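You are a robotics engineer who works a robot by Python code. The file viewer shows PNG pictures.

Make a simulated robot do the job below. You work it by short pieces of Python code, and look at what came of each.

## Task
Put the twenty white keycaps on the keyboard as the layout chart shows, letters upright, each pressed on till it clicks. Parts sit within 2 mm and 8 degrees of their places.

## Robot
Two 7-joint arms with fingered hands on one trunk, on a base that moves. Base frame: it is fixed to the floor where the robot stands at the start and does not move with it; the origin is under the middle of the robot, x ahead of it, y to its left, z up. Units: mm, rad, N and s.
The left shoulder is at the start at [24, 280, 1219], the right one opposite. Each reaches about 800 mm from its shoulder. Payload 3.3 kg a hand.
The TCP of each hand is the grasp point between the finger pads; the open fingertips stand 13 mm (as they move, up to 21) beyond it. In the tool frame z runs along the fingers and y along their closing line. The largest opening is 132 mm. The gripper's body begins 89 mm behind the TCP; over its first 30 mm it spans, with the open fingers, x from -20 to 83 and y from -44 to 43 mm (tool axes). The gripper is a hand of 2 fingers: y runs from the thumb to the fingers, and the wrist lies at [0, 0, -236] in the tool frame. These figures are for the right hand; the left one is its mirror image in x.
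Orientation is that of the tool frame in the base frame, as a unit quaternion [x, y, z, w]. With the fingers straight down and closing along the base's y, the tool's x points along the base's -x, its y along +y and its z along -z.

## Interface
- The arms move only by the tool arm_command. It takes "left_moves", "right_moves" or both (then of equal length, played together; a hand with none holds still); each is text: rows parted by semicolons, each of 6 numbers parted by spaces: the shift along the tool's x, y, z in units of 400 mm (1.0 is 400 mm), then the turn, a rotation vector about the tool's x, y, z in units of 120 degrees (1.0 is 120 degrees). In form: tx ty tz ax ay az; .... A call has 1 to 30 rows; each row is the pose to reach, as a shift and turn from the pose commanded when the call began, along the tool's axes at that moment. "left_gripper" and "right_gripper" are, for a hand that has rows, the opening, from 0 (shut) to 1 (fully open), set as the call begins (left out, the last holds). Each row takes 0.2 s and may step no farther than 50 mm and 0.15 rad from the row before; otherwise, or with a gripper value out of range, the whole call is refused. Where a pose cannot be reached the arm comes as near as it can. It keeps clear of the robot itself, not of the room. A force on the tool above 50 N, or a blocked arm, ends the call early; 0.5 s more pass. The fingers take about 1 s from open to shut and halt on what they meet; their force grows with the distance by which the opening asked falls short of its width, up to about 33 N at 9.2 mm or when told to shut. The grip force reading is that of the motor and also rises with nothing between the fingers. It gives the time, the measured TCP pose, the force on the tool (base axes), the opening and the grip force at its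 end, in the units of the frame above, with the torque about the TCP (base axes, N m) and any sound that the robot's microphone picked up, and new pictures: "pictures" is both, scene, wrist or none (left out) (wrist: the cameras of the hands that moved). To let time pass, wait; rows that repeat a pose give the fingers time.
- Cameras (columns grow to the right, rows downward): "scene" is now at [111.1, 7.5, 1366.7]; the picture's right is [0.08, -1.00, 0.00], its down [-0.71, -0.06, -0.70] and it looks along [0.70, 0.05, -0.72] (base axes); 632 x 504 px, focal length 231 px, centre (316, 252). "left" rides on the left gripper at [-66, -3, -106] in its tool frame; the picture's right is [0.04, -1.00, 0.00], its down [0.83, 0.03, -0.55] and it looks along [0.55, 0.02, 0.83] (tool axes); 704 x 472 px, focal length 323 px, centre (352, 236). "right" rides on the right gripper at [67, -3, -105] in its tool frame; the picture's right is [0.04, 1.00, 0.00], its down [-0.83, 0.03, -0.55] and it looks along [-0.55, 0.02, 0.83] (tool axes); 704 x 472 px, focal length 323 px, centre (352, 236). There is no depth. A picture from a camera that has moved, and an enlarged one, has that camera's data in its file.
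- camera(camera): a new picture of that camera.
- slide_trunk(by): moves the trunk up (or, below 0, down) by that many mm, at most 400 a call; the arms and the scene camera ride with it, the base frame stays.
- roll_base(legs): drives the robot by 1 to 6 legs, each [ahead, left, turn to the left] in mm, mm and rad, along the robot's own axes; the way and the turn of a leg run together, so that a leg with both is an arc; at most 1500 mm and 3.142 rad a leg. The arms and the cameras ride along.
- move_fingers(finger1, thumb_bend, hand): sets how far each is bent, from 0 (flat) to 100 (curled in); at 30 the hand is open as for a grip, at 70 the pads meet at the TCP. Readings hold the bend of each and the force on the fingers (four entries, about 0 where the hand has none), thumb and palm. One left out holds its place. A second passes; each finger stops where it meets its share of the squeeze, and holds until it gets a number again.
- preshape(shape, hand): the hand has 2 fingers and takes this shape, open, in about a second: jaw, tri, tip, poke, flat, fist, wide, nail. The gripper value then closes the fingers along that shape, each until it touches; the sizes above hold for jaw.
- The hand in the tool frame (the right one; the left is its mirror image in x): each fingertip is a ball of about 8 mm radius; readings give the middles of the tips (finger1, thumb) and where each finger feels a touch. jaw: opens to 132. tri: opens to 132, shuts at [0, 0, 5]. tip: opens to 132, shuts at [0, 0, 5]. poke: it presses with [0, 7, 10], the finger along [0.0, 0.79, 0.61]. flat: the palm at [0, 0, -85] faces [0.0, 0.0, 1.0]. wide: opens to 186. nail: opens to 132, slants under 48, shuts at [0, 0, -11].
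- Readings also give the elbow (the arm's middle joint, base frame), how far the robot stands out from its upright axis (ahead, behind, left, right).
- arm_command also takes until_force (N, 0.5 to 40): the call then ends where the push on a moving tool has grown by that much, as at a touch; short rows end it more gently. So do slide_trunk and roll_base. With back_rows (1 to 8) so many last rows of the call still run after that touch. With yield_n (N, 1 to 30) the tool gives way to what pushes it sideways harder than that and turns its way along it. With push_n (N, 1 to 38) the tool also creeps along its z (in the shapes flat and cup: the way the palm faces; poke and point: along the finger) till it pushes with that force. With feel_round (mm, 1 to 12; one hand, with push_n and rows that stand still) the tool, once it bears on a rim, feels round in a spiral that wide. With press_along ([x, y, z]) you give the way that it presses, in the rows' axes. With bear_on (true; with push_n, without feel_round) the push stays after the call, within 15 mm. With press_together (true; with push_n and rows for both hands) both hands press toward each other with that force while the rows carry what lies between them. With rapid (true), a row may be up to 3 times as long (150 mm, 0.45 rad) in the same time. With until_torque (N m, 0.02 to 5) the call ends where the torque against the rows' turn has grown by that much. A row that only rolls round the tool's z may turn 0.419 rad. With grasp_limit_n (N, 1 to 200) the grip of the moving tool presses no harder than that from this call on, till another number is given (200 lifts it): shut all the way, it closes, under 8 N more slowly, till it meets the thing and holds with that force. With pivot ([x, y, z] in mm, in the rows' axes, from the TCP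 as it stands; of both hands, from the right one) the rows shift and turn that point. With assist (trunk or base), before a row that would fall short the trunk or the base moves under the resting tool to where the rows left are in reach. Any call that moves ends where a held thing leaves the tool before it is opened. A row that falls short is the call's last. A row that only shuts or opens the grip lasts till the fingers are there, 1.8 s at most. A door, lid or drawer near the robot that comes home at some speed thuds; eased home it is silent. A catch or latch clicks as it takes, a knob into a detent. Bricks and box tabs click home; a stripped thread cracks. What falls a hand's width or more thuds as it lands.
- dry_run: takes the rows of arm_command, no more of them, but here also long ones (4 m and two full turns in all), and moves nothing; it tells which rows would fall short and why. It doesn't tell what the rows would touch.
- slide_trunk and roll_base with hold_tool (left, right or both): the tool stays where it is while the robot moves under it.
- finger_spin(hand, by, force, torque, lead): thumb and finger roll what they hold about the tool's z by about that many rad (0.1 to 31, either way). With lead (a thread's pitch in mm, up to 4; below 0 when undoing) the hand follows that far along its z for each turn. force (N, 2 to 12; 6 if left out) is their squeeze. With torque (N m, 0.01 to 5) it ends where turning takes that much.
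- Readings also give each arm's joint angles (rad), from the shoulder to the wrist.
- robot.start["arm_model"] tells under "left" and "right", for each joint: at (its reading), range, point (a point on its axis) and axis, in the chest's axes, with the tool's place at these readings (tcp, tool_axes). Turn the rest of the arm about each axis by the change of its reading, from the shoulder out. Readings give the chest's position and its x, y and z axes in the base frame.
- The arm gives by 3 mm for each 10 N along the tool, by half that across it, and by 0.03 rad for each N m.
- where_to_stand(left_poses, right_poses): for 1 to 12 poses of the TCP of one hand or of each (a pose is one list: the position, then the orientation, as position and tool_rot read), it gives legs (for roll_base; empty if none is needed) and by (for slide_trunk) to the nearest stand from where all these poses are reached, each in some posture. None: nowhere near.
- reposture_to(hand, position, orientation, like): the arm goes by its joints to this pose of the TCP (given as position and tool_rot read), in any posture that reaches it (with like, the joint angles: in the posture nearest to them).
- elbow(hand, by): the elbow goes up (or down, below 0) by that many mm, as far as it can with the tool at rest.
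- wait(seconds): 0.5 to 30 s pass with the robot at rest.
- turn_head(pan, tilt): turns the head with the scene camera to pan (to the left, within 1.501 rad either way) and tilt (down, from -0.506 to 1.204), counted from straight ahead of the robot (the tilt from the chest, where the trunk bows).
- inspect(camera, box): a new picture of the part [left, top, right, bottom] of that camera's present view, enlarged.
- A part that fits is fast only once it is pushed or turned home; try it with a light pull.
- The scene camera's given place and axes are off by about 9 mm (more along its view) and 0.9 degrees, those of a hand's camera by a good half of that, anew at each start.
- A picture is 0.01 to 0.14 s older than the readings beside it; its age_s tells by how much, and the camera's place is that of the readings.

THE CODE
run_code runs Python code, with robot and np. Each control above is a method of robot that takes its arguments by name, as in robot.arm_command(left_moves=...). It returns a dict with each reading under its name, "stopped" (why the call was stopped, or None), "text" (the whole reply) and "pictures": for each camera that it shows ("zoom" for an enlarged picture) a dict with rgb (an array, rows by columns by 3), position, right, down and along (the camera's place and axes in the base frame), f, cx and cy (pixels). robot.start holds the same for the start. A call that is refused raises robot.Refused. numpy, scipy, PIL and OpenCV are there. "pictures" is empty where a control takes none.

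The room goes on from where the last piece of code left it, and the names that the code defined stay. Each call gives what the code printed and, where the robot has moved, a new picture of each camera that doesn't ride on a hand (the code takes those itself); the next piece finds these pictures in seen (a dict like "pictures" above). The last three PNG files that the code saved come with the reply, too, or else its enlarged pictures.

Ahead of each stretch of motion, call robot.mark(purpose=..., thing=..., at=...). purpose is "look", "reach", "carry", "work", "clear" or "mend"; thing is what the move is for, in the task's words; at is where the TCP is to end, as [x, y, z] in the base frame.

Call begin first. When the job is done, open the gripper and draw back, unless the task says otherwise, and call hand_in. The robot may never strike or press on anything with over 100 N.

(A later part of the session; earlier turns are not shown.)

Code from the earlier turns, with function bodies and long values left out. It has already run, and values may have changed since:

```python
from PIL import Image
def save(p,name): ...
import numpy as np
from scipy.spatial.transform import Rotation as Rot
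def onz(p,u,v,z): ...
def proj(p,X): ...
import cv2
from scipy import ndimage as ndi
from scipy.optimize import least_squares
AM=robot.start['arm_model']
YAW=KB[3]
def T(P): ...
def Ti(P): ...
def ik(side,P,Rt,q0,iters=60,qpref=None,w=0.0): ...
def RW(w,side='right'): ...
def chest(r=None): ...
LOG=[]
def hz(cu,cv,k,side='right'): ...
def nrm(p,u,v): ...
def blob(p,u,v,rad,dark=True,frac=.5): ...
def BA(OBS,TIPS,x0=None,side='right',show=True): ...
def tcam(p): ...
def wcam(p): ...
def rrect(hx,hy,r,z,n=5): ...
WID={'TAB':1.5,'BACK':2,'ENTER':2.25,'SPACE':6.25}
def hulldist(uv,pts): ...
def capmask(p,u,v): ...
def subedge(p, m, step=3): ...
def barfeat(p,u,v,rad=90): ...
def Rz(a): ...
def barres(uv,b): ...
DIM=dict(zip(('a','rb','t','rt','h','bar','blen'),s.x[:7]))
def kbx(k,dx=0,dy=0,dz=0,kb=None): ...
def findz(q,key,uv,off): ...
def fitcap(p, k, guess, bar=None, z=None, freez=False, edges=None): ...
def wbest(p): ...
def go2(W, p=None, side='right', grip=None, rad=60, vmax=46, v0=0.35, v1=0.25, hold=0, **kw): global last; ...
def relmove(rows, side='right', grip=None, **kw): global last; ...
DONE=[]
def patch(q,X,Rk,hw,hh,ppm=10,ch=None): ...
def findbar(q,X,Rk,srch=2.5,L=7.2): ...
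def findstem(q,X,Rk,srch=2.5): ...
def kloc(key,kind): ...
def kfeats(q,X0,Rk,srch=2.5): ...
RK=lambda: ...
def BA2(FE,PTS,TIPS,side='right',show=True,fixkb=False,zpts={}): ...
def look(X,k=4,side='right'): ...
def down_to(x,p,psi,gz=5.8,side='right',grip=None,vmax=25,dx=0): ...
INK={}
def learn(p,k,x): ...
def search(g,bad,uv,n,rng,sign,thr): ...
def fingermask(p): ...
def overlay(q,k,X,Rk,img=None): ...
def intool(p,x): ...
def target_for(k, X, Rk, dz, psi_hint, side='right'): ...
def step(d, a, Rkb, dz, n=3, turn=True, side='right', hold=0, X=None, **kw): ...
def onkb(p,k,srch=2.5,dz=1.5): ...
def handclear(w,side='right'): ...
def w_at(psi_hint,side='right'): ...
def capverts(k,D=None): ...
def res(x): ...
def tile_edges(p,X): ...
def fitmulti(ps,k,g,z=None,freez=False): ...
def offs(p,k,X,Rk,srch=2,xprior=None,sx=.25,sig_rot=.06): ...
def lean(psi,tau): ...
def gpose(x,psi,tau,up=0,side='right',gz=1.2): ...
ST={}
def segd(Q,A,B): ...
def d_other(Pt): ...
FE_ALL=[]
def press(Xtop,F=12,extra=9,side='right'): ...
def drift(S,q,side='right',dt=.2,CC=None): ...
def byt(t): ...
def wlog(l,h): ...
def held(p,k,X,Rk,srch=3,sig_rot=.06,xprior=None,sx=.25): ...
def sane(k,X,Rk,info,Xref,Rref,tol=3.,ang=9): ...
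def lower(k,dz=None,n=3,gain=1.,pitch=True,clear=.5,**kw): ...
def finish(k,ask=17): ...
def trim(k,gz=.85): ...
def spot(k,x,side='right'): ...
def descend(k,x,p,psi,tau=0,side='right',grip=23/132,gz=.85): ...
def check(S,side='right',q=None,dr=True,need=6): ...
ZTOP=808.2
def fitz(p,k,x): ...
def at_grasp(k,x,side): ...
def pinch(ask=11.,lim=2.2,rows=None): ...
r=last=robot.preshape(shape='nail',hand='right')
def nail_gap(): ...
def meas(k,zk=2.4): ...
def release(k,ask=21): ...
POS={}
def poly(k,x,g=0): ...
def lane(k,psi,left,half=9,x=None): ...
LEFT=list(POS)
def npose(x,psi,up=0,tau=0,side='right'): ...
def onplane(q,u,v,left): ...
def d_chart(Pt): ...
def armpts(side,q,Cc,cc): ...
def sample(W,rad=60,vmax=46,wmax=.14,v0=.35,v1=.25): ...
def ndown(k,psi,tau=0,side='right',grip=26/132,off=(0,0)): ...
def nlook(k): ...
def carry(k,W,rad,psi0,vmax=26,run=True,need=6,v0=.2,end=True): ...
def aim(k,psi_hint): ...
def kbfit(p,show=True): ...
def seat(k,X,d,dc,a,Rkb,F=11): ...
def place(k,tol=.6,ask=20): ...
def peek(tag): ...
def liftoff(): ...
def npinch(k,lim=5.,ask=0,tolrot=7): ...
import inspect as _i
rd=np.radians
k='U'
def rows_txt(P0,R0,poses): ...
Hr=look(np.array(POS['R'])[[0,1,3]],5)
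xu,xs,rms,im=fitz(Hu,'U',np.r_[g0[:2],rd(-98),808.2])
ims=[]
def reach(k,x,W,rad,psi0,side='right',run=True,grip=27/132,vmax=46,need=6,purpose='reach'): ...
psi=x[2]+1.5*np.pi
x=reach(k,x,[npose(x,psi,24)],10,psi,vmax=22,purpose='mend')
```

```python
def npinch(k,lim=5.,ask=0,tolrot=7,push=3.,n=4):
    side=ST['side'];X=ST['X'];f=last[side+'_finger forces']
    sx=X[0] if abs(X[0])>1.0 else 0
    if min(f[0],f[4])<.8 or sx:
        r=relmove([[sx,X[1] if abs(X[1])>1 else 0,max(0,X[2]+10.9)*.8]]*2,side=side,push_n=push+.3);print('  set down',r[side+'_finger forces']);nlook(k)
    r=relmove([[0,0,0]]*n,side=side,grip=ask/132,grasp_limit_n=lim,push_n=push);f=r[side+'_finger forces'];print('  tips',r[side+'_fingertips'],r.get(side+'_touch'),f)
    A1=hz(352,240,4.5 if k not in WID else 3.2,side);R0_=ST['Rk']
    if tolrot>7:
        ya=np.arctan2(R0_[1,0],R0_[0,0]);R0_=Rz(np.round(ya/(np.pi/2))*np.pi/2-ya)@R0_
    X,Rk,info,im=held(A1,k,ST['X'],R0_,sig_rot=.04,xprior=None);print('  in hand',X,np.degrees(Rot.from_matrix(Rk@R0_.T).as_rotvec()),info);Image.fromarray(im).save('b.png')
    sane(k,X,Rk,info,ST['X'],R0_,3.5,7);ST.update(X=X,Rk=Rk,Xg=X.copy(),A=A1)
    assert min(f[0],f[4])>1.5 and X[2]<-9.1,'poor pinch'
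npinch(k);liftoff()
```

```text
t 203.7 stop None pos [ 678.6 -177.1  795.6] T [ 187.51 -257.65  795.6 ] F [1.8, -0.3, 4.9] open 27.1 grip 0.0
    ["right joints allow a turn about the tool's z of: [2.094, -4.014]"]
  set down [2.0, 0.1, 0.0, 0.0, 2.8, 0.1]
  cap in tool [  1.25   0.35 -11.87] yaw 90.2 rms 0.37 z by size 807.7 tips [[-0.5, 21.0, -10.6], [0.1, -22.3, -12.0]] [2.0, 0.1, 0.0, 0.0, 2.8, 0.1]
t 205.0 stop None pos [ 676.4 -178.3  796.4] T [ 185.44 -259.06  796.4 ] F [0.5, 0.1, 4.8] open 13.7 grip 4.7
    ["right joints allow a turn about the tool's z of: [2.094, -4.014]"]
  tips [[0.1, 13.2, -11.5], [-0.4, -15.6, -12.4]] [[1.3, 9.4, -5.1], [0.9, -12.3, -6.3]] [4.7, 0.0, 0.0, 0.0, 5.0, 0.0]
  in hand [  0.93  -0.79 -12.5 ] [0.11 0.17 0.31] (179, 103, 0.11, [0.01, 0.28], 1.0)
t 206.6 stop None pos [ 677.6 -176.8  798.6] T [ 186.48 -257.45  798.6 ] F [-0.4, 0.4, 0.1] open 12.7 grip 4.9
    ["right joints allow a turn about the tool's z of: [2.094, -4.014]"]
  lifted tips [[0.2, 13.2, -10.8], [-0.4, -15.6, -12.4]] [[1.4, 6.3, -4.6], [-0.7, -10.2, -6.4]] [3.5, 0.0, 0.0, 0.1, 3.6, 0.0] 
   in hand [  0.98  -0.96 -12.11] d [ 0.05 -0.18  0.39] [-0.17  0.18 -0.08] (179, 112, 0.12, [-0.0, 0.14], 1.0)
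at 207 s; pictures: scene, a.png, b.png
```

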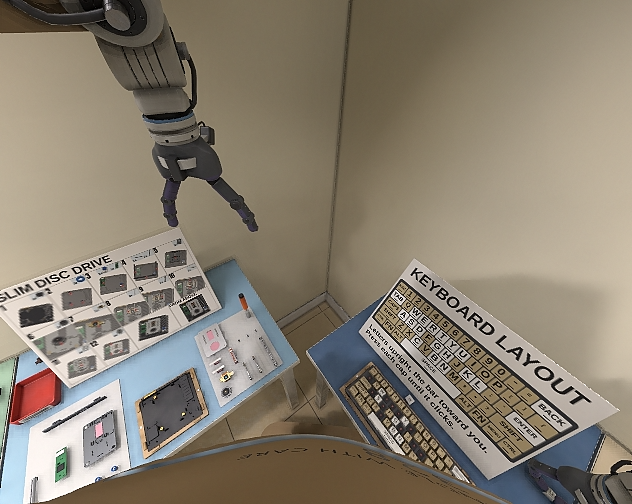

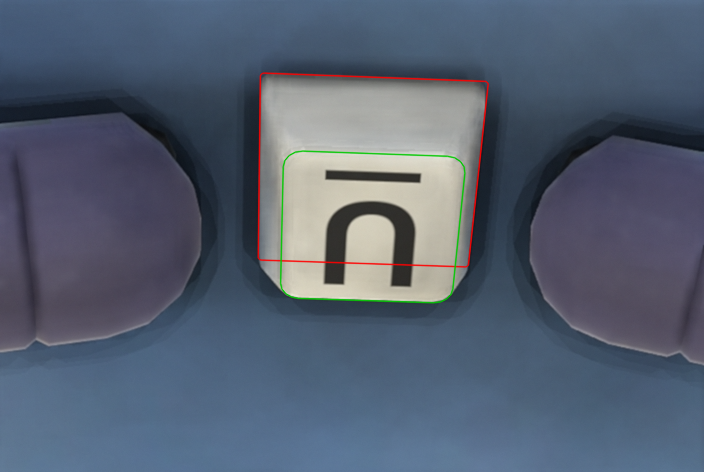

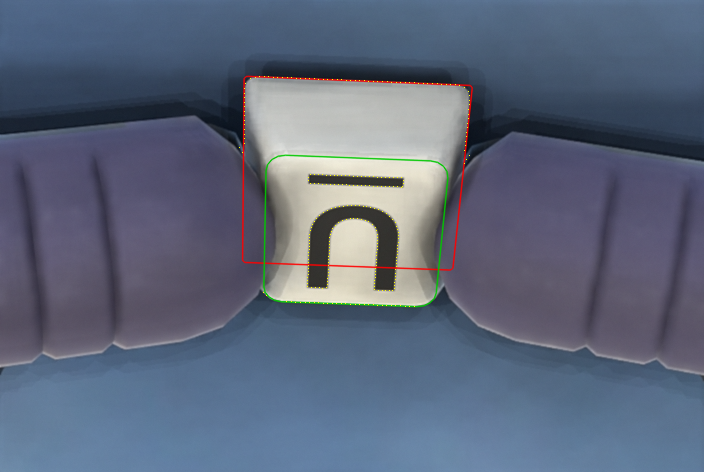

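```python
def carry(k,W,rad,psi0,vmax=26,run=True,need=6,v0=.2,end=True,v1=.25,**kw):
    side=ST['side'];w=w_at(psi0,side);S=sample([w]+list(W),rad=rad,vmax=vmax,v0=v0,v1=v1);check(S,side,need=need);print('    swing',drift(np.vstack([w,S]),last[side+'_joint angles'],side))
    if not run:return
    assert ST['ok'] and (not end or W[-1][2]>833 and np.abs(W[-1][4:]).max()<.2),'path not ok'
    robot.mark(purpose='carry',thing='keycap '+k,at=[float(v) for v in kbx(k,dz=4)])
    r=go2(W,p=ST['A'],side=side,rad=rad,vmax=vmax,psi0=psi0,v0=v0,v1=v1,**kw);print('  tips',r[side+'_fingertips'],r.get(side+'_touch'),r[side+'_finger forces']);assert not r['stopped']
    if end:return meas(k)
    A1=hz(352,240,4.5 if k not in WID else 3.2,side);X,Rk,info,im=held(A1,k,ST['X'],ST['Rk'],xprior=ST['Xg'][0],sx=.3);print('  in hand',X,'creep',round((X-ST['X'])@[.85,0,.52]/.52,2),np.degrees(Rot.from_matrix(Rk@ST['Rk'].T).as_rotvec()),info)
    Image.fromarray(im).save('b.png');sane(k,X,Rk,info,ST['X'],ST['Rk'],4,15);ST.update(X=X,Rk=Rk,A=A1)
w=w_at(psi)
carry(k,[np.r_[w[:2],808,w[3:]],np.r_[Ti([85,-254,815]),w[3],0,0],np.r_[Ti([48,-225,828]),w[3],0,0]],[8,40],psi,vmax=20,v0=.13,end=False)
```

```text
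rows 13 hand to chart 17 at 6 to wall 195 | sim q [ 0.3   1.31 -1.84  2.13 -0.06 -0.81  0.99] elbow [ 187.64 -331.57 1269.56] arm clear 52 max err 0.0
    every row is in reach
    swing [ 3.16 15.73 39.79]
t 209.7 stop stopped in row 13 (right hand): the held thing left the tool; the commanded pose is now the measured one pos [ 546.6 -135.   825.8] T [  51.99 -228.83  825.8 ] F [-0.5, -0.7, -0.3] open 0.0 grip 1.6
    ["right joints allow a turn about the tool's z of: [2.094, -4.014]", 'stopped in row 13 (right hand): the held thing left the tool; the commanded pose is now the measured one']
    n 13 err [ 3.59 -4.21 -2.2 ] [-0.11  0.    0.  ] q [ 0.26  1.32 -1.81  2.11 -0.02 -0.78  0.95] elbow [ 184.85 -335.9  1273.9 ]
  tips [[-0.1, 5.6, -10.1], [0.4, -8.6, -10.9]] None [0.0, 0.1, 0.0, 0.1, 0.0, 0.0]
Traceback (most recent call last):
  File "code129", line 11, in <module>
    carry(k,[np.r_[w[:2],808,w[3:]],np.r_[Ti([85,-254,815]),w[3],0,0],np.r_[Ti([48,-225,828]),w[3],0,0]],[8,40],psi,vmax=20,v0=.13,end=False)
    ~~~~~^^^^^^^^^^^^^^^^^^^^^^^^^^^^^^^^^^^^^^^^^^^^^^^^^^^^^^^^^^^^^^^^^^^^^^^^^^^^^^^^^^^^^^^^^^^^^^^^^^^^^^^^^^^^^^^^^^^^^^^^^^^^^^^^^^^^
  File "code129", line 6, in carry
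    r=go2(W,p=ST['A'],side=side,rad=rad,vmax=vmax,psi0=psi0,v0=v0,v1=v1,**kw);print('  tips',r[side+'_fingertips'],r.get(side+'_touch'),r[side+'_finger forces']);assert not r['stopped']
                                                                                                                                                                         ^^^^^^^^^^^^^^^^
AssertionError
at 210 s; pictures: scene
```

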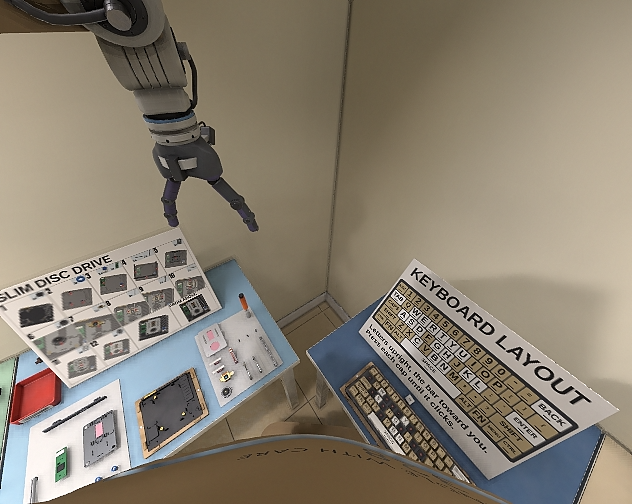

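```python
H1=hz(0,0,1); save(H1,'a.png'); save(hz(352,260,3),'b.png')
```

```text
at 210 s; pictures: a.png, b.png
```

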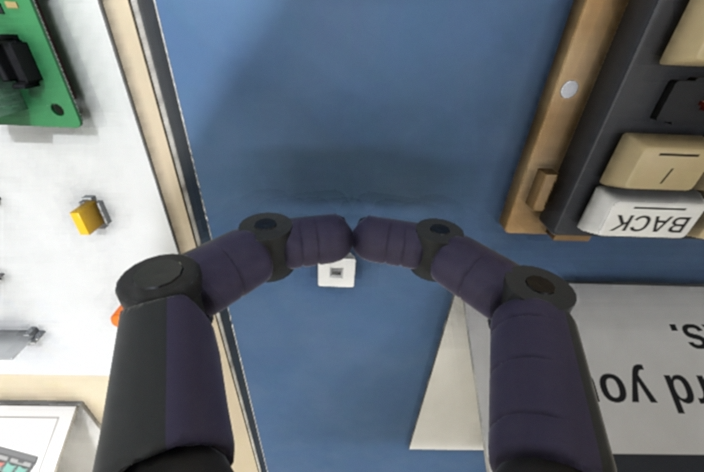

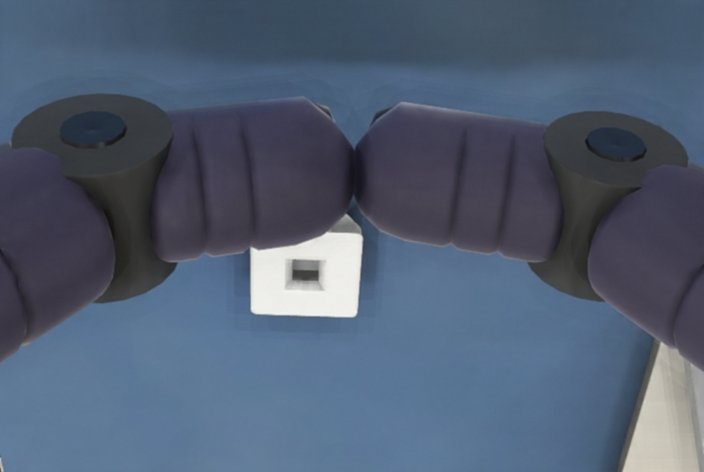

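```python
for i,r in enumerate(LOG[:56]):
    f=r['right_finger forces']
    print(i,r['time'],r['right_shape'],T(r['right_position']).round(),'op',r['right_opening'],'g',r['right_finger_force'],[t[1:] for t in r['right_fingertips']],r.get('right_touch'),f[0],f[4],'LOST' if r['stopped'] and 'left the' in r['stopped'] else '','snap' if 'snap' in r['text'] else '')
```

```text
0 8.8 jaw [-31. 208. 893.] op 35.7 g 0.1 [[26.1, 5.1], [-27.0, 5.1]] None 0.1 0.0  
1 10.2 jaw [-25. 209. 818.] op 28.1 g 0.0 [[21.7, 5.2], [-23.2, 4.8]] None 0.1 0.0  
2 11.5 jaw [-25. 209. 819.] op 9.4 g 5.5 [[7.2, 2.4], [-8.9, 2.7]] [[-0.9, 4.7, 11.9], [-0.1, -9.6, 10.0]] 1.9 2.9  
3 13.2 jaw [-24. 210. 816.] op 23.8 g 0.1 [[20.2, 6.1], [-21.4, 4.3]] None 0.1 0.0  
4 14.2 jaw [-23. 210. 814.] op 26.3 g 0.0 [[20.2, 6.1], [-21.2, 3.8]] [[-1.9, 19.5, 13.9], None] 0.6 0.0  
5 15.4 jaw [-23. 210. 814.] op 10.8 g 5.7 [[12.2, 5.3], [-12.8, 4.2]] [[0.0, 6.4, 7.8], [0.1, -7.2, 5.8]] 5.3 5.2  
6 18.5 jaw [ 19.  35. 870.] op 0.0 g 5.9 [[6.7, 6.7], [-8.1, 4.9]] None 0.0 0.0 LOST 
7 24.3 jaw [ -26. -211.  845.] op 27.5 g 0.0 [[21.9, 4.9], [-21.9, 5.2]] None 0.0 0.0  
8 25.4 jaw [ -25. -210.  814.] op 23.7 g 0.0 [[20.3, 5.0], [-20.3, 4.0]] None 0.0 0.0  
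9 26.4 jaw [ -27. -210.  816.] op 11.0 g 2.3 [[12.3, 4.8], [-14.9, 5.1]] [[0.1, 5.6, 6.9], [0.5, -8.1, 6.4]] 1.8 1.8  
10 27.3 jaw [ -27. -209.  818.] op 11.2 g 1.5 [[12.3, 4.8], [-14.9, 5.1]] [[-0.4, 6.2, 7.3], [0.7, -8.3, 7.5]] 1.7 1.8  
11 33.9 jaw [ 23.   7. 855.] op 11.5 g 2.1 [[13.0, 4.9], [-14.1, 4.8]] [[-0.1, 7.3, 7.3], [-0.7, -7.9, 6.7]] 1.0 1.0  
12 35.3 jaw [ 21.   8. 844.] op 11.1 g 1.8 [[9.5, 3.6], [-13.3, 3.7]] [[-0.5, 6.5, 8.1], [0.1, -8.6, 9.0]] 0.6 0.6  
13 36.2 jaw [ 22.   8. 848.] op 19.4 g 0.0 [[16.9, 4.0], [-17.4, 3.9]] None 0.0 0.1  
14 38.5 jaw [ 25.   9. 846.] op 1.6 g 14.9 [[8.4, 4.8], [-7.1, 3.4]] [[-0.4, 6.2, 12.8], [-0.6, -8.0, 12.7]] 13.1 10.8  snap
15 41.6 jaw [  68. -224.  850.] op 28.1 g 0.1 [[21.6, 4.9], [-22.5, 4.6]] None 0.0 0.0  
16 42.7 jaw [  70. -227.  814.] op 24.0 g 0.0 [[20.6, 5.0], [-20.5, 4.2]] [[-0.3, 18.9, 14.1], [-0.4, -21.7, 14.1]] 1.3 3.4  
17 43.4 jaw [  71. -228.  815.] op 13.5 g 0.1 [[15.3, 4.5], [-14.1, 5.6]] [[0.4, 7.7, 6.8], [0.3, -6.5, 7.4]] 0.4 0.5  
18 44.1 jaw [  71. -228.  815.] op 11.2 g 1.9 [[14.1, 5.3], [-13.5, 5.0]] [[0.6, 7.5, 6.8], [0.5, -6.9, 7.3]] 2.1 2.2  
19 47.7 jaw [-30.   9. 853.] op 9.9 g 2.2 [[14.1, 5.3], [-13.5, 5.0]] [[0.2, 8.5, 6.8], [-0.4, -5.9, 6.8]] 1.7 1.8  
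20 48.4 jaw [-35.  12. 849.] op 9.9 g 1.9 [[14.1, 5.3], [-13.5, 5.0]] [[1.0, 7.4, 6.4], [-0.2, -6.3, 7.1]] 1.8 1.8  
21 49.4 jaw [-35.  11. 843.] op 9.7 g 2.2 [[13.4, 5.0], [-13.5, 5.0]] [[0.3, 6.7, 6.2], [-0.5, -6.5, 6.1]] 2.0 2.1  
22 50.3 jaw [-34.  12. 850.] op 17.9 g 0.1 [[17.6, 5.6], [-18.1, 5.0]] None 0.0 0.0  
23 52.1 jaw [-36.  11. 848.] op 0.0 g 14.7 [[7.5, 5.7], [-6.8, 5.7]] [[-0.5, 6.0, 13.7], [1.6, -7.8, 14.0]] 13.1 12.7  snap
24 55.9 jaw [ 172. -214.  842.] op 27.2 g 0.0 [[21.2, 5.5], [-22.1, 5.6]] None 0.0 0.0  
25 57.5 jaw [ 170. -215.  816.] op 22.0 g 0.1 [[19.6, 5.3], [-20.4, 5.6]] None 0.1 0.0  
26 58.0 jaw [ 171. -215.  815.] op 22.5 g 0.1 [[19.6, 5.3], [-20.4, 5.6]] [[5.0, 17.9, 14.1], [5.8, -22.1, 13.9]] 2.8 2.4  
27 58.7 jaw [ 169. -215.  815.] op 16.8 g 2.5 [[16.9, 4.7], [-14.1, 4.8]] [[5.0, 15.9, 14.2], [4.7, -16.0, 13.7]] 1.0 1.0  
28 59.6 jaw [ 170. -214.  814.] op 13.7 g 2.6 [[14.6, 4.4], [-13.7, 4.0]] [[0.4, 7.7, 7.3], [0.0, -6.9, 5.6]] 1.1 1.2  
29 59.9 jaw [ 170. -214.  814.] op 14.2 g 2.8 [[14.0, 5.0], [-13.7, 4.0]] [[-0.4, 8.3, 6.0], [0.2, -6.1, 6.2]] 1.3 1.6  
30 65.9 jaw [-19.  -6. 852.] op 12.9 g 2.1 [[14.0, 5.0], [-13.7, 4.0]] [[0.5, 7.3, 7.3], [0.0, -5.5, 7.7]] 1.3 1.3  
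31 66.8 jaw [-16.  -7. 849.] op 12.9 g 2.1 [[14.0, 5.0], [-13.7, 4.0]] [[-0.1, 6.5, 7.3], [0.4, -6.3, 8.6]] 1.4 1.2  
32 67.3 jaw [-16.  -5. 848.] op 12.9 g 2.8 [[14.0, 5.0], [-13.7, 4.0]] [[-0.1, 8.0, 7.2], [4.0, -12.7, 12.3]] 1.3 5.1  
33 68.6 jaw [-16.  -5. 848.] op 16.0 g 0.0 [[14.4, 4.8], [-14.5, 3.6]] [None, [4.8, -15.2, 13.9]] 0.0 0.7  
34 69.3 jaw [-17.  -4. 849.] op 17.0 g 0.0 [[14.4, 4.8], [-16.1, 4.0]] None 0.0 0.1  
35 71.7 jaw [-15.  -6. 847.] op 0.0 g 12.9 [[4.9, 4.4], [-5.6, 3.2]] None 0.0 0.0  snap
36 74.4 jaw [ 42. 221. 844.] op 27.4 g 0.0 [[20.8, 5.1], [-21.7, 4.6]] None 0.0 0.0  
37 76.3 jaw [ 43. 219. 815.] op 23.4 g 0.0 [[18.2, 4.7], [-19.0, 4.3]] None 0.0 0.0  
38 77.5 jaw [ 43. 219. 815.] op 13.0 g 2.4 [[13.5, 4.9], [-14.3, 3.8]] [[-0.5, 7.2, 6.8], [0.1, -7.2, 5.3]] 1.3 1.2  
39 79.7 jaw [-22.   7. 847.] op 15.6 g 2.8 [[12.5, 3.5], [-14.3, 3.8]] [[3.8, 9.8, 11.6], [1.7, -9.2, 5.7]] 12.2 3.6  
40 81.5 jaw [-17.  13. 852.] op 13.8 g 2.1 [[13.1, 5.7], [-14.3, 3.8]] [[0.5, 7.1, 7.5], [0.2, -7.6, 7.2]] 1.3 1.2  
41 82.4 jaw [-17.  12. 848.] op 13.8 g 2.4 [[13.1, 5.7], [-14.3, 3.8]] [[1.4, 7.6, 6.6], [0.5, -6.9, 7.2]] 1.4 1.3  
42 82.8 jaw [-17.  13. 848.] op 13.8 g 2.4 [[13.1, 5.7], [-14.3, 3.8]] [[2.8, 10.0, 11.7], [3.2, -11.9, 10.4]] 4.2 2.7  
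43 83.9 jaw [-16.  13. 849.] op 16.8 g 0.1 [[13.9, 5.1], [-16.1, 4.5]] [None, [5.2, -16.9, 14.0]] 0.1 0.9  
44 84.5 jaw [-17.  13. 848.] op 21.4 g 0.0 [[16.0, 4.3], [-19.3, 3.7]] [None, [5.7, -21.2, 13.9]] 0.1 0.4  
45 85.2 jaw [-14.  15. 849.] op 20.7 g 0.1 [[18.3, 4.8], [-19.3, 3.7]] None 0.1 0.0  
46 87.5 jaw [-14.  13. 846.] op 1.5 g 14.9 [[6.6, 4.3], [-3.9, 2.6]] None 0.0 0.1  snap
47 90.7 jaw [ 221. -230.  844.] op 28.1 g 0.1 [[21.1, 4.7], [-21.9, 4.2]] None 0.0 0.1  
48 92.0 jaw [ 219. -231.  817.] op 22.3 g 0.0 [[19.1, 4.9], [-20.4, 5.6]] None 0.0 0.0  
49 92.5 jaw [ 222. -231.  814.] op 23.0 g 0.1 [[19.1, 4.9], [-20.4, 5.6]] [[-0.4, 18.8, 14.2], None] 1.3 0.1  
50 93.2 jaw [ 221. -233.  815.] op 14.7 g 1.5 [[13.4, 5.1], [-13.9, 4.0]] [[-0.1, 10.4, 12.8], [-0.7, -7.5, 5.9]] 2.3 0.6  
51 93.7 jaw [ 220. -232.  815.] op 12.6 g 1.8 [[13.4, 5.1], [-13.8, 3.4]] [[-0.2, 7.0, 6.6], [0.0, -7.7, 7.0]] 1.3 1.3  
52 94.8 jaw [ 214. -240.  849.] op 10.7 g 0.1 [[13.1, 5.2], [-13.8, 5.2]] None 0.0 0.0 LOST 
53 97.6 nail [ 223. -235.  827.] op 41.6 g 0.0 [[22.1, -10.8], [-29.9, -11.7]] None 0.1 0.0  
54 98.9 nail [ 222. -236.  801.] op 29.6 g 0.0 [[22.1, -10.8], [-23.6, -11.1]] None 0.1 0.0  
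55 100.1 nail [ 220. -234.  798.] op 29.6 g 0.1 [[22.1, -10.8], [-23.6, -11.1]] [[1.1, 16.5, -2.5], [-0.3, -23.6, -3.1]] 1.2 0.7
at 210 s; pictures: none, as the robot has not moved
```

```python
print(np.array(AM['right']['range']).T)
Hu=hz(338,272,6);q_=wcam(Hu);save(Hu,'a.png')
def fitinv(p,guess):
    q=wcam(p);V=capverts('U')*[1,1,-1]-[0,0,DIM['h']];e_=subedge(p,capmask(p,*proj(q,np.r_[guess[:2]+[3,3],808.2])))
    s=least_squares(lambda x:hulldist(proj(q,V@Rz(x[2]).T+[x[0],x[1],ZTOP]),e_),guess,loss='cauchy',f_scale=1.,x_scale=[1,1,.1])
    return s.x,np.median(np.abs(s.fun))
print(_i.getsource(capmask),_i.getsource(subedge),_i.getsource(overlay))
```

```text
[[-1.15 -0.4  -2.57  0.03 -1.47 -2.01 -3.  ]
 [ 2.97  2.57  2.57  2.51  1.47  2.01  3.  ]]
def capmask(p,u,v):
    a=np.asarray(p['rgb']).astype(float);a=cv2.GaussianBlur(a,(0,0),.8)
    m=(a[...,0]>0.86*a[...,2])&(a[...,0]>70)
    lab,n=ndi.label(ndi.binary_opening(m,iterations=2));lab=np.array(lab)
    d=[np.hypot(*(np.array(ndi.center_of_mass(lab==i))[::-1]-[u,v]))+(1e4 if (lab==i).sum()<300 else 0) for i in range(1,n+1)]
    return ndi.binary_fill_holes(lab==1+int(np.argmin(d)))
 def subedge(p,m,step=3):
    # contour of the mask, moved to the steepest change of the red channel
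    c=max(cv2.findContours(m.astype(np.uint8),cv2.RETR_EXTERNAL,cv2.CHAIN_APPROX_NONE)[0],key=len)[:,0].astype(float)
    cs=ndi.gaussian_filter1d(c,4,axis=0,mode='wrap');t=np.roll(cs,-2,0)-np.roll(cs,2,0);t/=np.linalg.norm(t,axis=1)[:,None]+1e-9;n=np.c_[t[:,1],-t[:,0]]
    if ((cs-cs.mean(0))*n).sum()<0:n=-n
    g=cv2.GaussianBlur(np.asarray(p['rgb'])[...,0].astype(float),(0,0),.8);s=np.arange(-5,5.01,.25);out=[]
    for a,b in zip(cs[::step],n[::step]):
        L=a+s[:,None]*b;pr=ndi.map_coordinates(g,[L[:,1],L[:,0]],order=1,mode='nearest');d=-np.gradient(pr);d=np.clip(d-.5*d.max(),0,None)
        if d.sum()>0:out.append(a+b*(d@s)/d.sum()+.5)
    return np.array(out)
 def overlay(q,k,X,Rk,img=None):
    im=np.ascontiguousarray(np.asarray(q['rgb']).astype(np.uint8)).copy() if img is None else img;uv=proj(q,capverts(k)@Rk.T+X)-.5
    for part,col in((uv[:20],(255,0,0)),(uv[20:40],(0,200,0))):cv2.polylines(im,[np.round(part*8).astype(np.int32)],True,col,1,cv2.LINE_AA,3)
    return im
at 210 s; pictures: a.png
```

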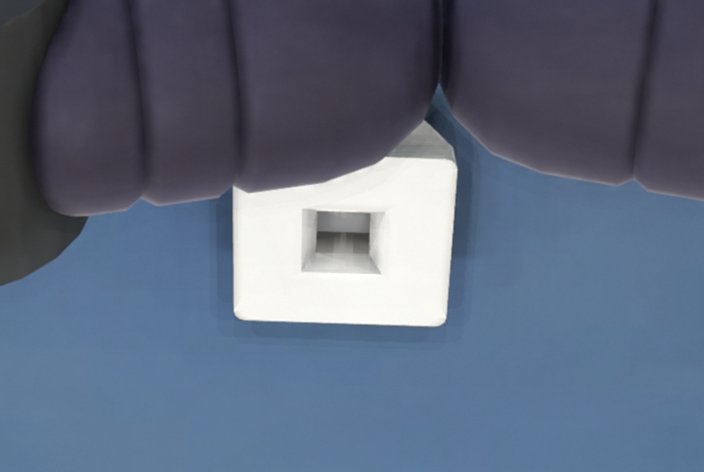

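```python
c=[onz(q_,u,v,808.2) for u,v in((233.5,320.5),(446,326.5),(457.5,157.5),(342,241))];print([T(p_).round(1) for p_ in c],np.linalg.norm(c[0]-c[1]),np.linalg.norm(c[1]-c[2]))
yawU=np.arctan2(*(c[1]-c[0])[[1,0]]);CU=(c[0]+c[2])/2;print(T(CU),np.degrees(yawU),np.degrees(yawU-YAW))
def tpose(C_,psi,tau,tip=5.,side='right'):
    w=np.r_[C_,psi,lean(psi,tau)];w[:3]-=RW(w,side)@[0,0,tip];return w
Cc,cc=chest();rg=np.array(AM['right']['range'])
def best_ik(w,dz=0,n=14,side='right',CC=None):
    Cc,cc=CC or chest();rng=np.random.default_rng(1);out=[];rg=np.array(AM[side]['range'])
    for i in range(n):
        q0=np.array(last[side+'_joint angles']) if i==0 else np.array([rng.uniform(-1,2),rng.uniform(0,1.8),rng.uniform(-2,2),rng.uniform(.5,2.3),0,0,rng.uniform(-2,2)])
        q,e=ik(side,Cc.T@(w[:3]-cc-[0,0,dz]),Cc.T@RW(w,side),q0)
        if e<1:out.append((round(float(np.minimum(q-rg[:,0],rg[:,1]-q).min()),2),i,q,T(armpts(side,q,Cc,cc+[0,0,dz])[2][3]).round()))
    return out
for name,w in(('pick',tpose(CU,yawU-np.pi/2,rd(-70))),('pick60',tpose(CU,yawU-np.pi/2,rd(-60))),('rel edge',tpose(Ti([-45,-230,810]),YAW+np.pi,rd(68))),('rel here',tpose(Ti([40,-230,810]),YAW+np.pi,rd(50))),('rel far',tpose(Ti([60,-240,810]),YAW,rd(50)))):
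    for dz in(0,-150):
        o=best_ik(w,dz);print(name,dz,len(o),[a for a in o if a[1]==0],max(o,key=lambda a:a[0]) if o else None)
```

```text
[array([ 100.3, -245.3,  808.2]), array([ 100.3, -227.1,  808.2]), array([  82.1, -227.1,  808.2]), array([  91.2, -236.2,  808.2])] 18.195215596385232 18.2647641309165
[  91.21 -236.22  808.2 ] 84.35174872463888 90.03620594498923
pick 0 6 [(0.0, 0, array([-0.54, -0.06, -0.52,  0.69,  1.46,  0.23,  2.82]), array([-145., -253., 1109.]))] (0.15, 9, array([-0.7 , -0.26,  0.11,  1.07,  0.85,  0.67,  2.29]), array([-195., -251., 1135.]))
pick -150 5 [(0.04, 0, array([-1.06,  0.15, -0.6 ,  1.91,  1.43,  0.21,  2.13]), array([-171., -377., 1057.]))] (0.05, 6, array([-1.1 ,  0.1 , -0.51,  1.92,  1.33,  0.25,  2.11]), array([-186., -373., 1065.]))
pick60 0 14 [(0.02, 0, array([-0.67,  0.2 , -0.8 ,  1.19,  1.45, -0.14,  2.61]), array([-115., -324., 1131.]))] (0.33, 6, array([-0.82, -0.02, -0.29,  1.34,  1.05,  0.2 ,  2.35]), array([-175., -314., 1152.]))
pick60 -150 5 [(0.01, 0, array([-1.1 ,  0.28, -0.68,  2.13,  1.45,  0.01,  2.01]), array([-144., -402., 1071.]))] (0.01, 0, array([-1.1 ,  0.28, -0.68,  2.13,  1.45,  0.01,  2.01]), array([-144., -402., 1071.]))
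rel edge 0 3 [] (0.03, 6, array([-0.43, -0.15, -2.53,  0.08,  1.12, -1.78,  0.68]), array([-174., -242., 1120.]))
rel edge -150 0 [] None
rel here 0 12 [(0.01, 0, array([ 0.32,  0.43, -2.46,  1.65,  0.  , -2.  ,  1.72]), array([  84., -192., 1104.]))] (0.21, 9, array([-0.94,  0.02, -0.43,  1.54,  1.07,  0.02, -0.85]), array([-183., -340., 1177.]))
rel here -150 0 [] None
rel far 0 8 [(0.12, 0, array([ 0.84,  0.95, -2.45,  1.15, -0.33,  0.86, -1.93]), array([ 214., -225., 1230.]))] (0.52, 1, array([ 0.57,  0.97, -1.82,  0.99, -0.95,  0.74, -2.38]), array([ 195., -245., 1208.]))
rel far -150 6 [(0.27, 0, array([ 0.7 ,  1.48, -1.56,  1.73, -1.2 ,  0.55, -2.2 ]), array([ 205., -331., 1178.]))] (0.27, 0, array([ 0.7 ,  1.48, -1.56,  1.73, -1.2 ,  0.55, -2.2 ]), array([ 205., -331., 1178.]))
at 210 s; pictures: none, as the robot has not moved
```

```python
INV={'U':np.r_[CU[:2],yawU,808.2]};LEFT.remove('U')
k='R';x=np.array(POS[k]);psi=x[2]+np.pi/2;w=w_at(rd(174));print(np.degrees(psi),lane(k,psi,LEFT))
for tau in(4,6,8):print(tau,handclear(npose(x,psi,0,rd(tau))))
tau=rd(7)
Wb=[np.r_[Ti([95,-256,846]),w[3],0,0],np.r_[Ti([335,-256,850]),w[3]-.15,lean(psi,tau*.6)],np.r_[Ti([374,-160,843]),psi,lean(psi,tau)],npose(x,psi,28,tau)]
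reach(k,x,Wb,[30,60,15],rd(174),run=False);print(ST['ok'])
```

```text
144.0 ((23.8, 'TAB'), 99)
4 (np.float64(40.139820976313864), np.float64(3.329668503575988))
6 (np.float64(36.1394675473693), np.float64(4.818522659358393))
8 (np.float64(32.214466998824534), np.float64(6.3019239116515))
rows 12 hand to chart 20 at 2 to wall 6 | sim q [ 0.82  1.01 -1.44  0.95 -0.9  -0.14  1.31] elbow [ 225.07 -220.16 1250.1 ] arm clear 19 max err 0.0
    every row is in reach
False
at 210 s; pictures: scene
```

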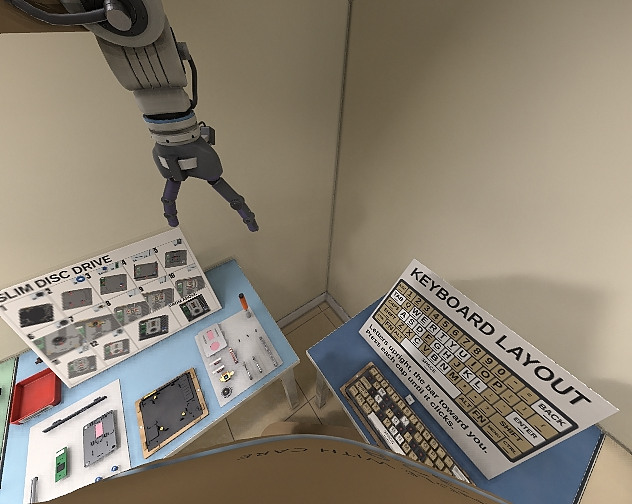

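```python
x=reach(k,x,Wb,[30,60,15],rd(174),need=4);save(hz(352,236,1),'a.png');print(handclear(npose(x,x[2]+np.pi/2,0,tau)))
```

```text
rows 12 hand to chart 20 at 2 to wall 6 | sim q [ 0.82  1.01 -1.44  0.95 -0.9  -0.14  1.31] elbow [ 225.07 -220.16 1250.1 ] arm clear 19 max err 0.0
    every row is in reach
t 212.7 stop None pos [885.2 -80.8 826. ] T [ 383.56 -141.36  826.  ] F [0.2, -0.3, -0.5] open 26.0 grip 0.0
    ["right joints allow a turn about the tool's z of: [6.283, -4.712]"]
    n 12 err [ 1.66 -2.49  0.38] [ 0.04  0.06 -0.14] q [ 0.8   1.03 -1.42  0.97 -0.88 -0.14  1.3 ] elbow [ 224.82 -224.59 1254.4 ]
  cap [885.08 -79.05   0.92 806.24] 53.0 z by size 801.7 rms 2.55
Traceback (most recent call last):
  File "code135", line 1, in <module>
    x=reach(k,x,Wb,[30,60,15],rd(174),need=4);save(hz(352,236,1),'a.png');print(handclear(npose(x,x[2]+np.pi/2,0,tau)))
  File "code127", line 7, in reach
    return spot(k,x,side)
  File "code75", line 17, in spot
    assert abs(xs[3]-809)<3 and rms<1.5,'bad cap fit'
           ^^^^^^^^^^^^^^^^^^^^^^^^^^^^
AssertionError: bad cap fit
at 213 s; pictures: scene, c.png
```

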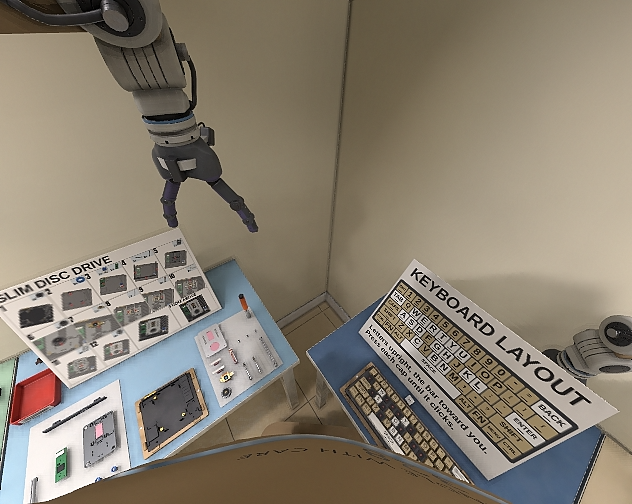

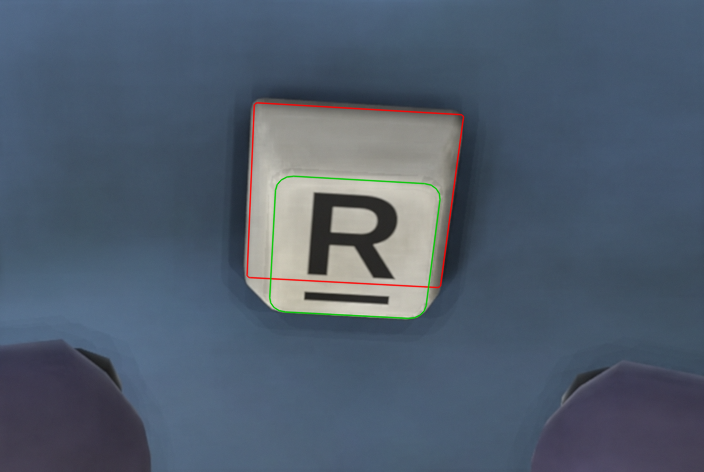

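```python
subedge_red=subedge
def subedge_col(p,m,step=3):
    c=max(cv2.findContours(m.astype(np.uint8),cv2.RETR_EXTERNAL,cv2.CHAIN_APPROX_NONE)[0],key=len)[:,0].astype(float)
    cs=ndi.gaussian_filter1d(c,4,axis=0,mode='wrap');t=np.roll(cs,-2,0)-np.roll(cs,2,0);t/=np.linalg.norm(t,axis=1)[:,None]+1e-9;n=np.c_[t[:,1],-t[:,0]]
    if ((cs-cs.mean(0))*n).sum()<0:n=-n
    a_=np.asarray(p['rgb']).astype(float);g=cv2.GaussianBlur(a_[...,0]-a_[...,2],(0,0),1.);s=np.arange(-8,8.01,.25);out=[]
    for a,b in zip(cs[::step],n[::step]):
        L=a+s[:,None]*b;pr=ndi.map_coordinates(g,[L[:,1],L[:,0]],order=1,mode='nearest');d=-np.gradient(pr);d=np.clip(d-.5*d.max(),0,None)
        if d.sum()>0:out.append(a+b*(d@s)/d.sum()+.5)
    return np.array(out)
def fitz(p,k,x):
    q=wcam(p);m=capmask(p,*proj(q,[x[0],x[1],ZTOP-3]));best=None
    for fn in(subedge_red,subedge_col):
        e_=fn(p,m);xs,r1,_=fitcap(p,k,x[:3],freez=True,edges=e_);z=.7*ZTOP+.3*xs[3];x2,rms,im=fitcap(p,k,xs[:3],z=z,edges=e_);sc=rms+.15*abs(xs[3]-ZTOP)
        if DBG:print('   ',fn.__name__,xs,r1,rms)
        if best is None or sc<best[0]:best=(sc,np.r_[x2,z],xs,rms,im)
    return best[1:]
DBG=True
x=spot(k,x);save(hz(352,236,1),'a.png');print(handclear(npose(x,x[2]+np.pi/2,0,tau)),T(x[[0,1,3]]))
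for p_,kk,xx in((Hr,'R',x),):print(fitz(p_,kk,xx)[0])
DBG=False
```

```text
subedge [903.88 -85.6   -0.29 761.24] 4.916074311374263 12.661635594671964
    subedge_col [913.14 -99.51   0.79 738.05] 3.938384370140156 2.842405403921248
  cap [899.06 -96.31   0.89 787.16] 50.8 z by size 738.1 rms 2.84
Traceback (most recent call last):
  File "code136", line 19, in <module>
    x=spot(k,x);save(hz(352,236,1),'a.png');print(handclear(npose(x,x[2]+np.pi/2,0,tau)),T(x[[0,1,3]]))
  File "code75", line 17, in spot
    assert abs(xs[3]-809)<3 and rms<1.5,'bad cap fit'
           ^^^^^^^^^^^^^^^^^^^^^^^^^^^^
AssertionError: bad cap fit
at 213 s; pictures: c.png
```

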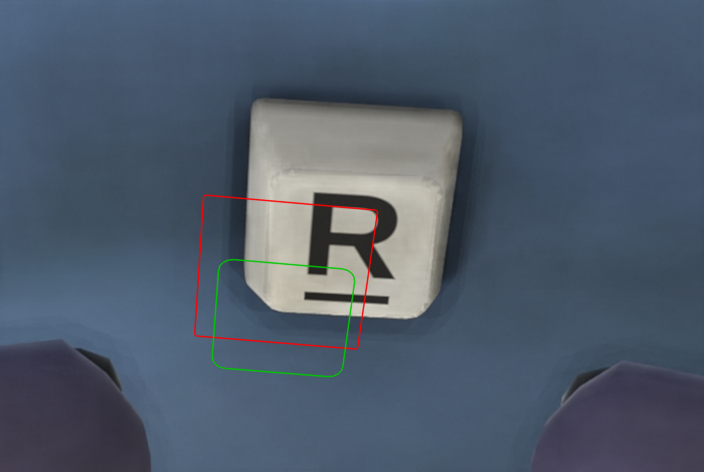

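```python
def capmask(p,u,v):
    a=np.asarray(p['rgb']).astype(float);a=cv2.GaussianBlur(a,(0,0),.8)
    m=ndi.binary_fill_holes((a[...,0]>0.86*a[...,2])&(a[...,0]>70))
    lab,n=ndi.label(ndi.binary_opening(m,iterations=2));lab=np.array(lab)
    d=[np.hypot(*(np.array(ndi.center_of_mass(lab==i))[::-1]-[u,v]))+(1e4 if (lab==i).sum()<300 else 0) for i in range(1,n+1)]
    return ndi.binary_fill_holes(lab==1+int(np.argmin(d)))
DBG=True
x=spot(k,np.array(POS[k]));save(hz(352,236,1),'a.png');print(handclear(npose(x,x[2]+np.pi/2,0,tau)),T(x[[0,1,3]]))
print(fitz(Hr,'R',x)[0])
DBG=False
```

```text
subedge [883.63 -78.28   0.92 808.56] 0.14517327839736538 0.2669503698313349
    subedge_col [883.26 -78.07   0.92 809.21] 0.1615821851052459 0.5939672875293525
  cap [883.77 -78.36   0.92 808.31] 52.8 z by size 808.6 rms 0.27
(np.float64(35.19474252335602), np.float64(3.9940469620387375)) [ 381.89 -139.08  808.31]
    subedge [884.29 -78.08   0.93 807.26] 0.7590795652236793 0.816673561792598
    subedge_col [882.27 -77.76   0.92 809.33] 0.22799747553251493 0.4559627336626022
[882.94 -77.88   0.92 808.54]
at 213 s; pictures: c.png, a.png
```

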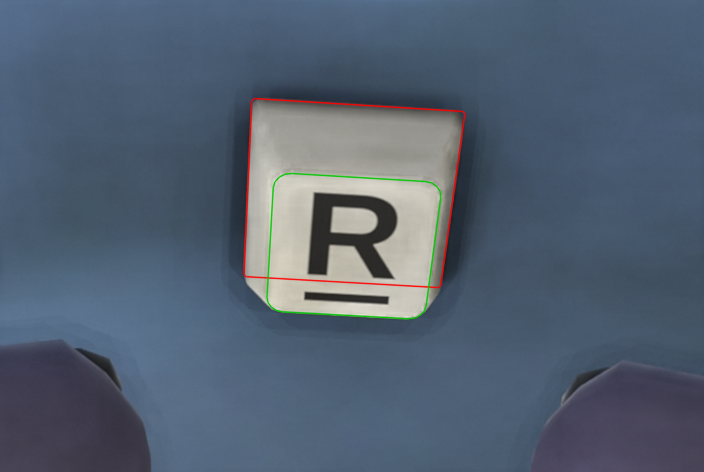

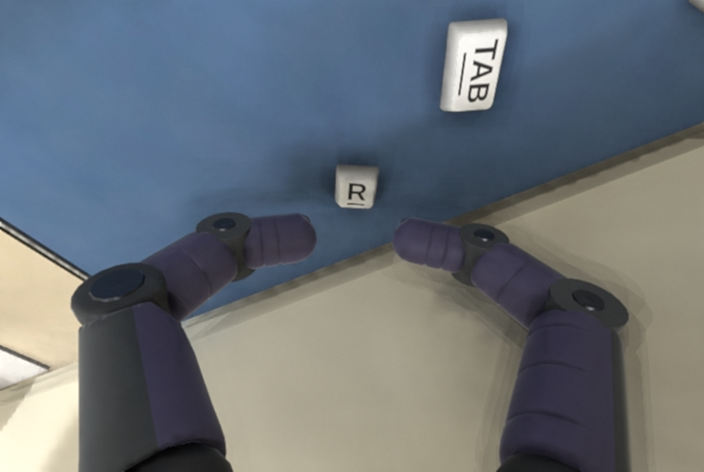

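```python
xt,xs,rms,im=fitz(look(np.array(POS['TAB'])[[0,1,3]],4),'TAB',np.array(POS['TAB']));print('TAB',xt,np.degrees(xt[2]),rms,xs[3],T(xt[[0,1,3]]))
if rms<1:POS['TAB']=xt
X=ndown(k,psi,tau,grip=25/132)
npinch(k,lim=3.2,push=2.5);liftoff()
```

```text
TAB [865.95 -20.01  -0.51 808.12] -29.389604231904364 0.19310833622931511 807.9460343310923 [358.38 -82.78 808.12]
t 214.0 stop None pos [885.3 -76.6 797.2] T [ 383.24 -137.17  797.2 ] F [1.0, -0.7, 2.7] open 25.9 grip 0.0
    ["right joints allow a turn about the tool's z of: [6.283, -4.887]"]
    n 5 err [ 1.3   1.94 -0.12] [ 0.2   0.06 -0.04] q [ 0.77  0.92 -1.44  0.78 -0.83 -0.09  1.26] elbow [ 213.28 -199.51 1233.1 ]
  cap in tool [ -1.9   -1.48 -10.78] yaw -90.2 rms 0.26 z by size 808.2 tips [[0.3, 19.9, -11.3], [-0.3, -21.1, -12.3]] [2.1, 0.0, 0.0, 0.0, 0.7, 0.1]
t 214.7 stop None pos [884.2 -78.4 797.5] T [ 382.32 -139.07  797.5 ] F [-0.6, 1.1, 3.1] open 24.9 grip 0.1
    ["right joints allow a turn about the tool's z of: [6.283, -4.887]"]
  set down [1.9, 0.0, 0.0, 0.1, 1.2, 0.0]
  cap in tool [ -1.44  -0.54 -10.66] yaw -90.3 rms 0.22 z by size 808.1 tips [[0.0, 21.6, -10.0], [0.1, -20.5, -11.7]] [1.9, 0.0, 0.0, 0.1, 1.2, 0.0]
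t 216.0 stop None pos [884.6 -79.1 796.4] T [ 382.79 -139.73  796.4 ] F [-0.4, 0.0, 0.0] open 12.8 grip 3.6
    ["right joints allow a turn about the tool's z of: [6.283, -4.887]"]
  tips [[0.0, 13.7, -10.8], [-0.1, -15.4, -11.5]] [[1.9, 8.4, -5.6], [2.0, -8.2, -6.3]] [2.7, 0.0, 0.0, 0.0, 2.6, 0.0]
  in hand [ -0.36  -0.46 -11.51] [ 0.07  0.17 -0.23] (200, 109, 0.12, [0.01, 0.04], 0.99)
t 218.3 stop None pos [884.3 -77.5 801.1] T [ 382.33 -138.17  801.1 ] F [0.2, -0.2, -0.2] open 12.7 grip 3.1
    ["right joints allow a turn about the tool's z of: [6.283, -4.887]"]
  lifted tips [[0.0, 13.7, -10.8], [-0.1, -15.4, -11.5]] [[2.6, 7.4, -5.7], [1.0, -8.5, -6.8]] [2.3, 0.0, 0.0, 0.1, 2.3, 0.0] 
   in hand [ -0.21  -0.48 -11.49] d [ 0.15 -0.01  0.02] [-0.11  0.1  -0.05] (200, 112, 0.12, [-0.0, -0.01], 1.0)
at 218 s; pictures: scene, a.png, b.png
```

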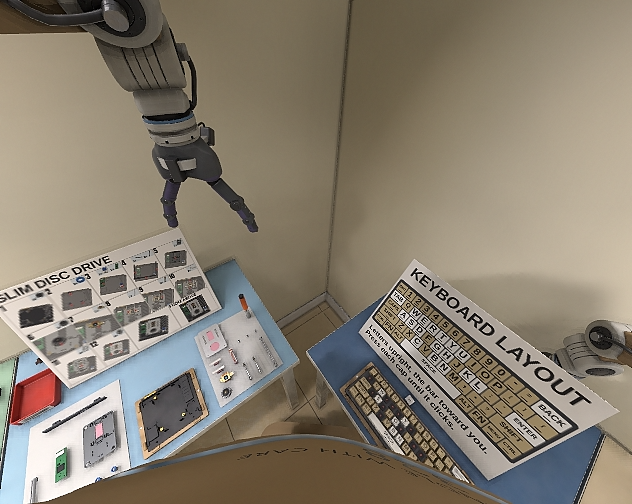

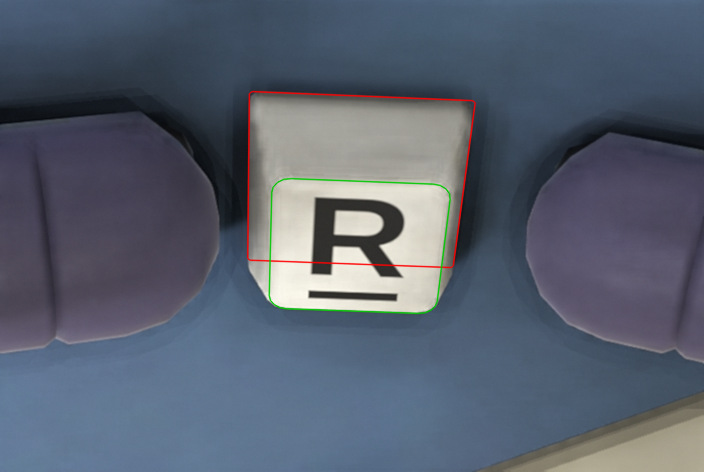

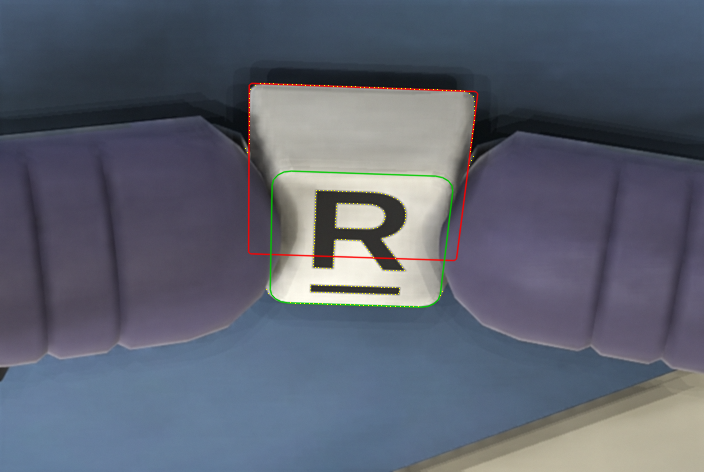

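```python
def wp(a,l,z,psid,tau=0):return np.r_[Ti([a,l,z]),rd(psid),lean(rd(psid),tau)]
w=w_at(psi);print(np.degrees(w[3:]))
carry(k,[wp(374,-170,803,146,tau),wp(345,-248,803,178,tau)],[25],psi,vmax=20,v0=.2,end=False,need=3)
```

```text
[143.09  -4.06  -5.65]
rows 10 hand to chart 36 at 0 to wall 5 | sim q [ 0.54  1.27 -1.57  1.18 -0.46 -0.01  0.76] elbow [ 207.35 -298.49 1274.1 ] arm clear 22 max err 0.0
    every row is in reach
    swing [-39.15   3.49  35.37]
t 221.2 stop None pos [ 837.  -184.3  805.3] T [ 345.84 -249.13  805.3 ] F [1.3, -0.3, 0.2] open 12.7 grip 3.0
    ["right joints allow a turn about the tool's z of: [2.443, -4.014]"]
    n 10 err [ 0.73 -1.2   2.3 ] [-0.53 -0.13  0.24] q [ 0.52  1.28 -1.53  1.19 -0.47 -0.01  0.76] elbow [ 204.08 -302.93 1278.7 ]
  tips [[0.3, 12.9, -11.8], [-0.1, -15.4, -11.5]] [[2.8, 7.6, -6.2], [2.1, -8.9, -6.4]] [2.2, 0.0, 0.1, 0.0, 2.3, 0.1]
  in hand [ -0.27  -0.43 -11.27] creep 0.13 [ 0.13  1.01 -0.12] (200, 109, 0.12, [0.02, 0.02], 0.99)
at 221 s; pictures: scene, b.png
```

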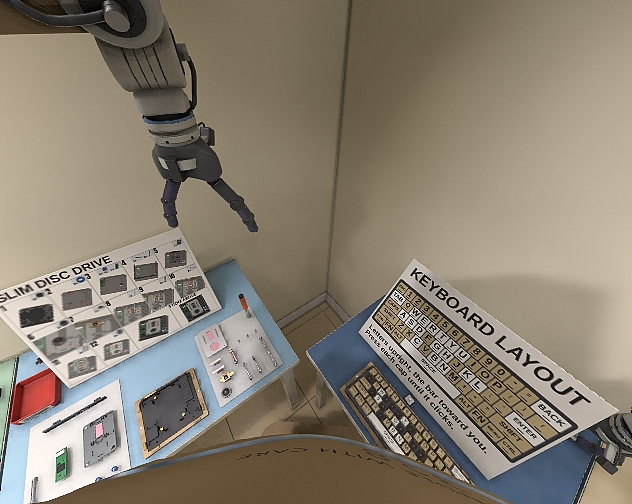

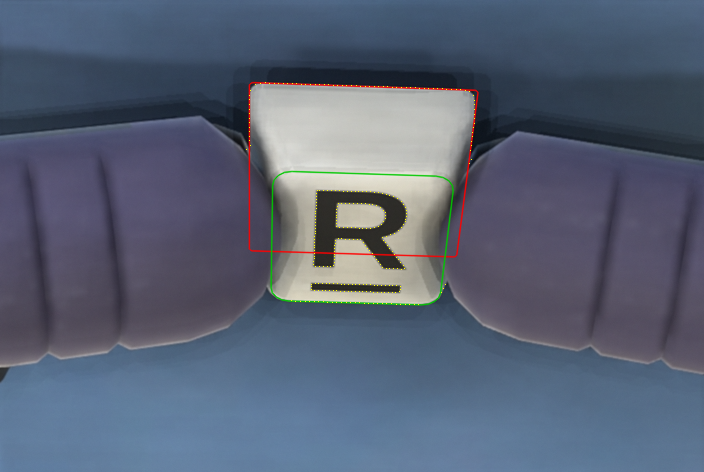

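```python
carry(k,[wp(300,-256,803,198,tau),wp(200,-254,803,250,tau),wp(160,-250,812,272,tau)],[30,25],rd(178),vmax=20,v0=.25,end=False)
```

```text
rows 15 hand to chart 40 at 2 to wall 61 | sim q [ 0.37  1.44 -1.81  1.78 -0.05 -0.25 -0.78] elbow [ 192.88 -341.04 1307.87] arm clear 55 max err 0.0
    every row is in reach
    swing [-21.36 -10.54  40.08]
t 224.6 stop None pos [ 652.9 -167.5  809.8] T [ 160.98 -250.64  809.8 ] F [0.5, 0.4, 0.0] open 12.6 grip 3.3
    ["right joints allow a turn about the tool's z of: [3.84, -2.269]"]
    n 15 err [ 0.92 -0.74 -2.2 ] [-0.05 -0.11 -0.21] q [ 0.32  1.44 -1.75  1.77 -0.05 -0.25 -0.78] elbow [ 189.3  -340.28 1310.7 ]
  tips [[0.3, 12.9, -11.8], [-0.1, -15.4, -11.5]] [[3.1, 8.5, -5.7], [3.4, -9.2, -6.6]] [2.1, 0.0, 0.0, 0.0, 2.2, 0.0]
  in hand [ -0.27  -0.42 -11.13] creep 0.14 [0.12 0.37 0.06] (200, 104, 0.14, [0.06, 0.12], 1.0)
at 225 s; pictures: scene, b.png
```

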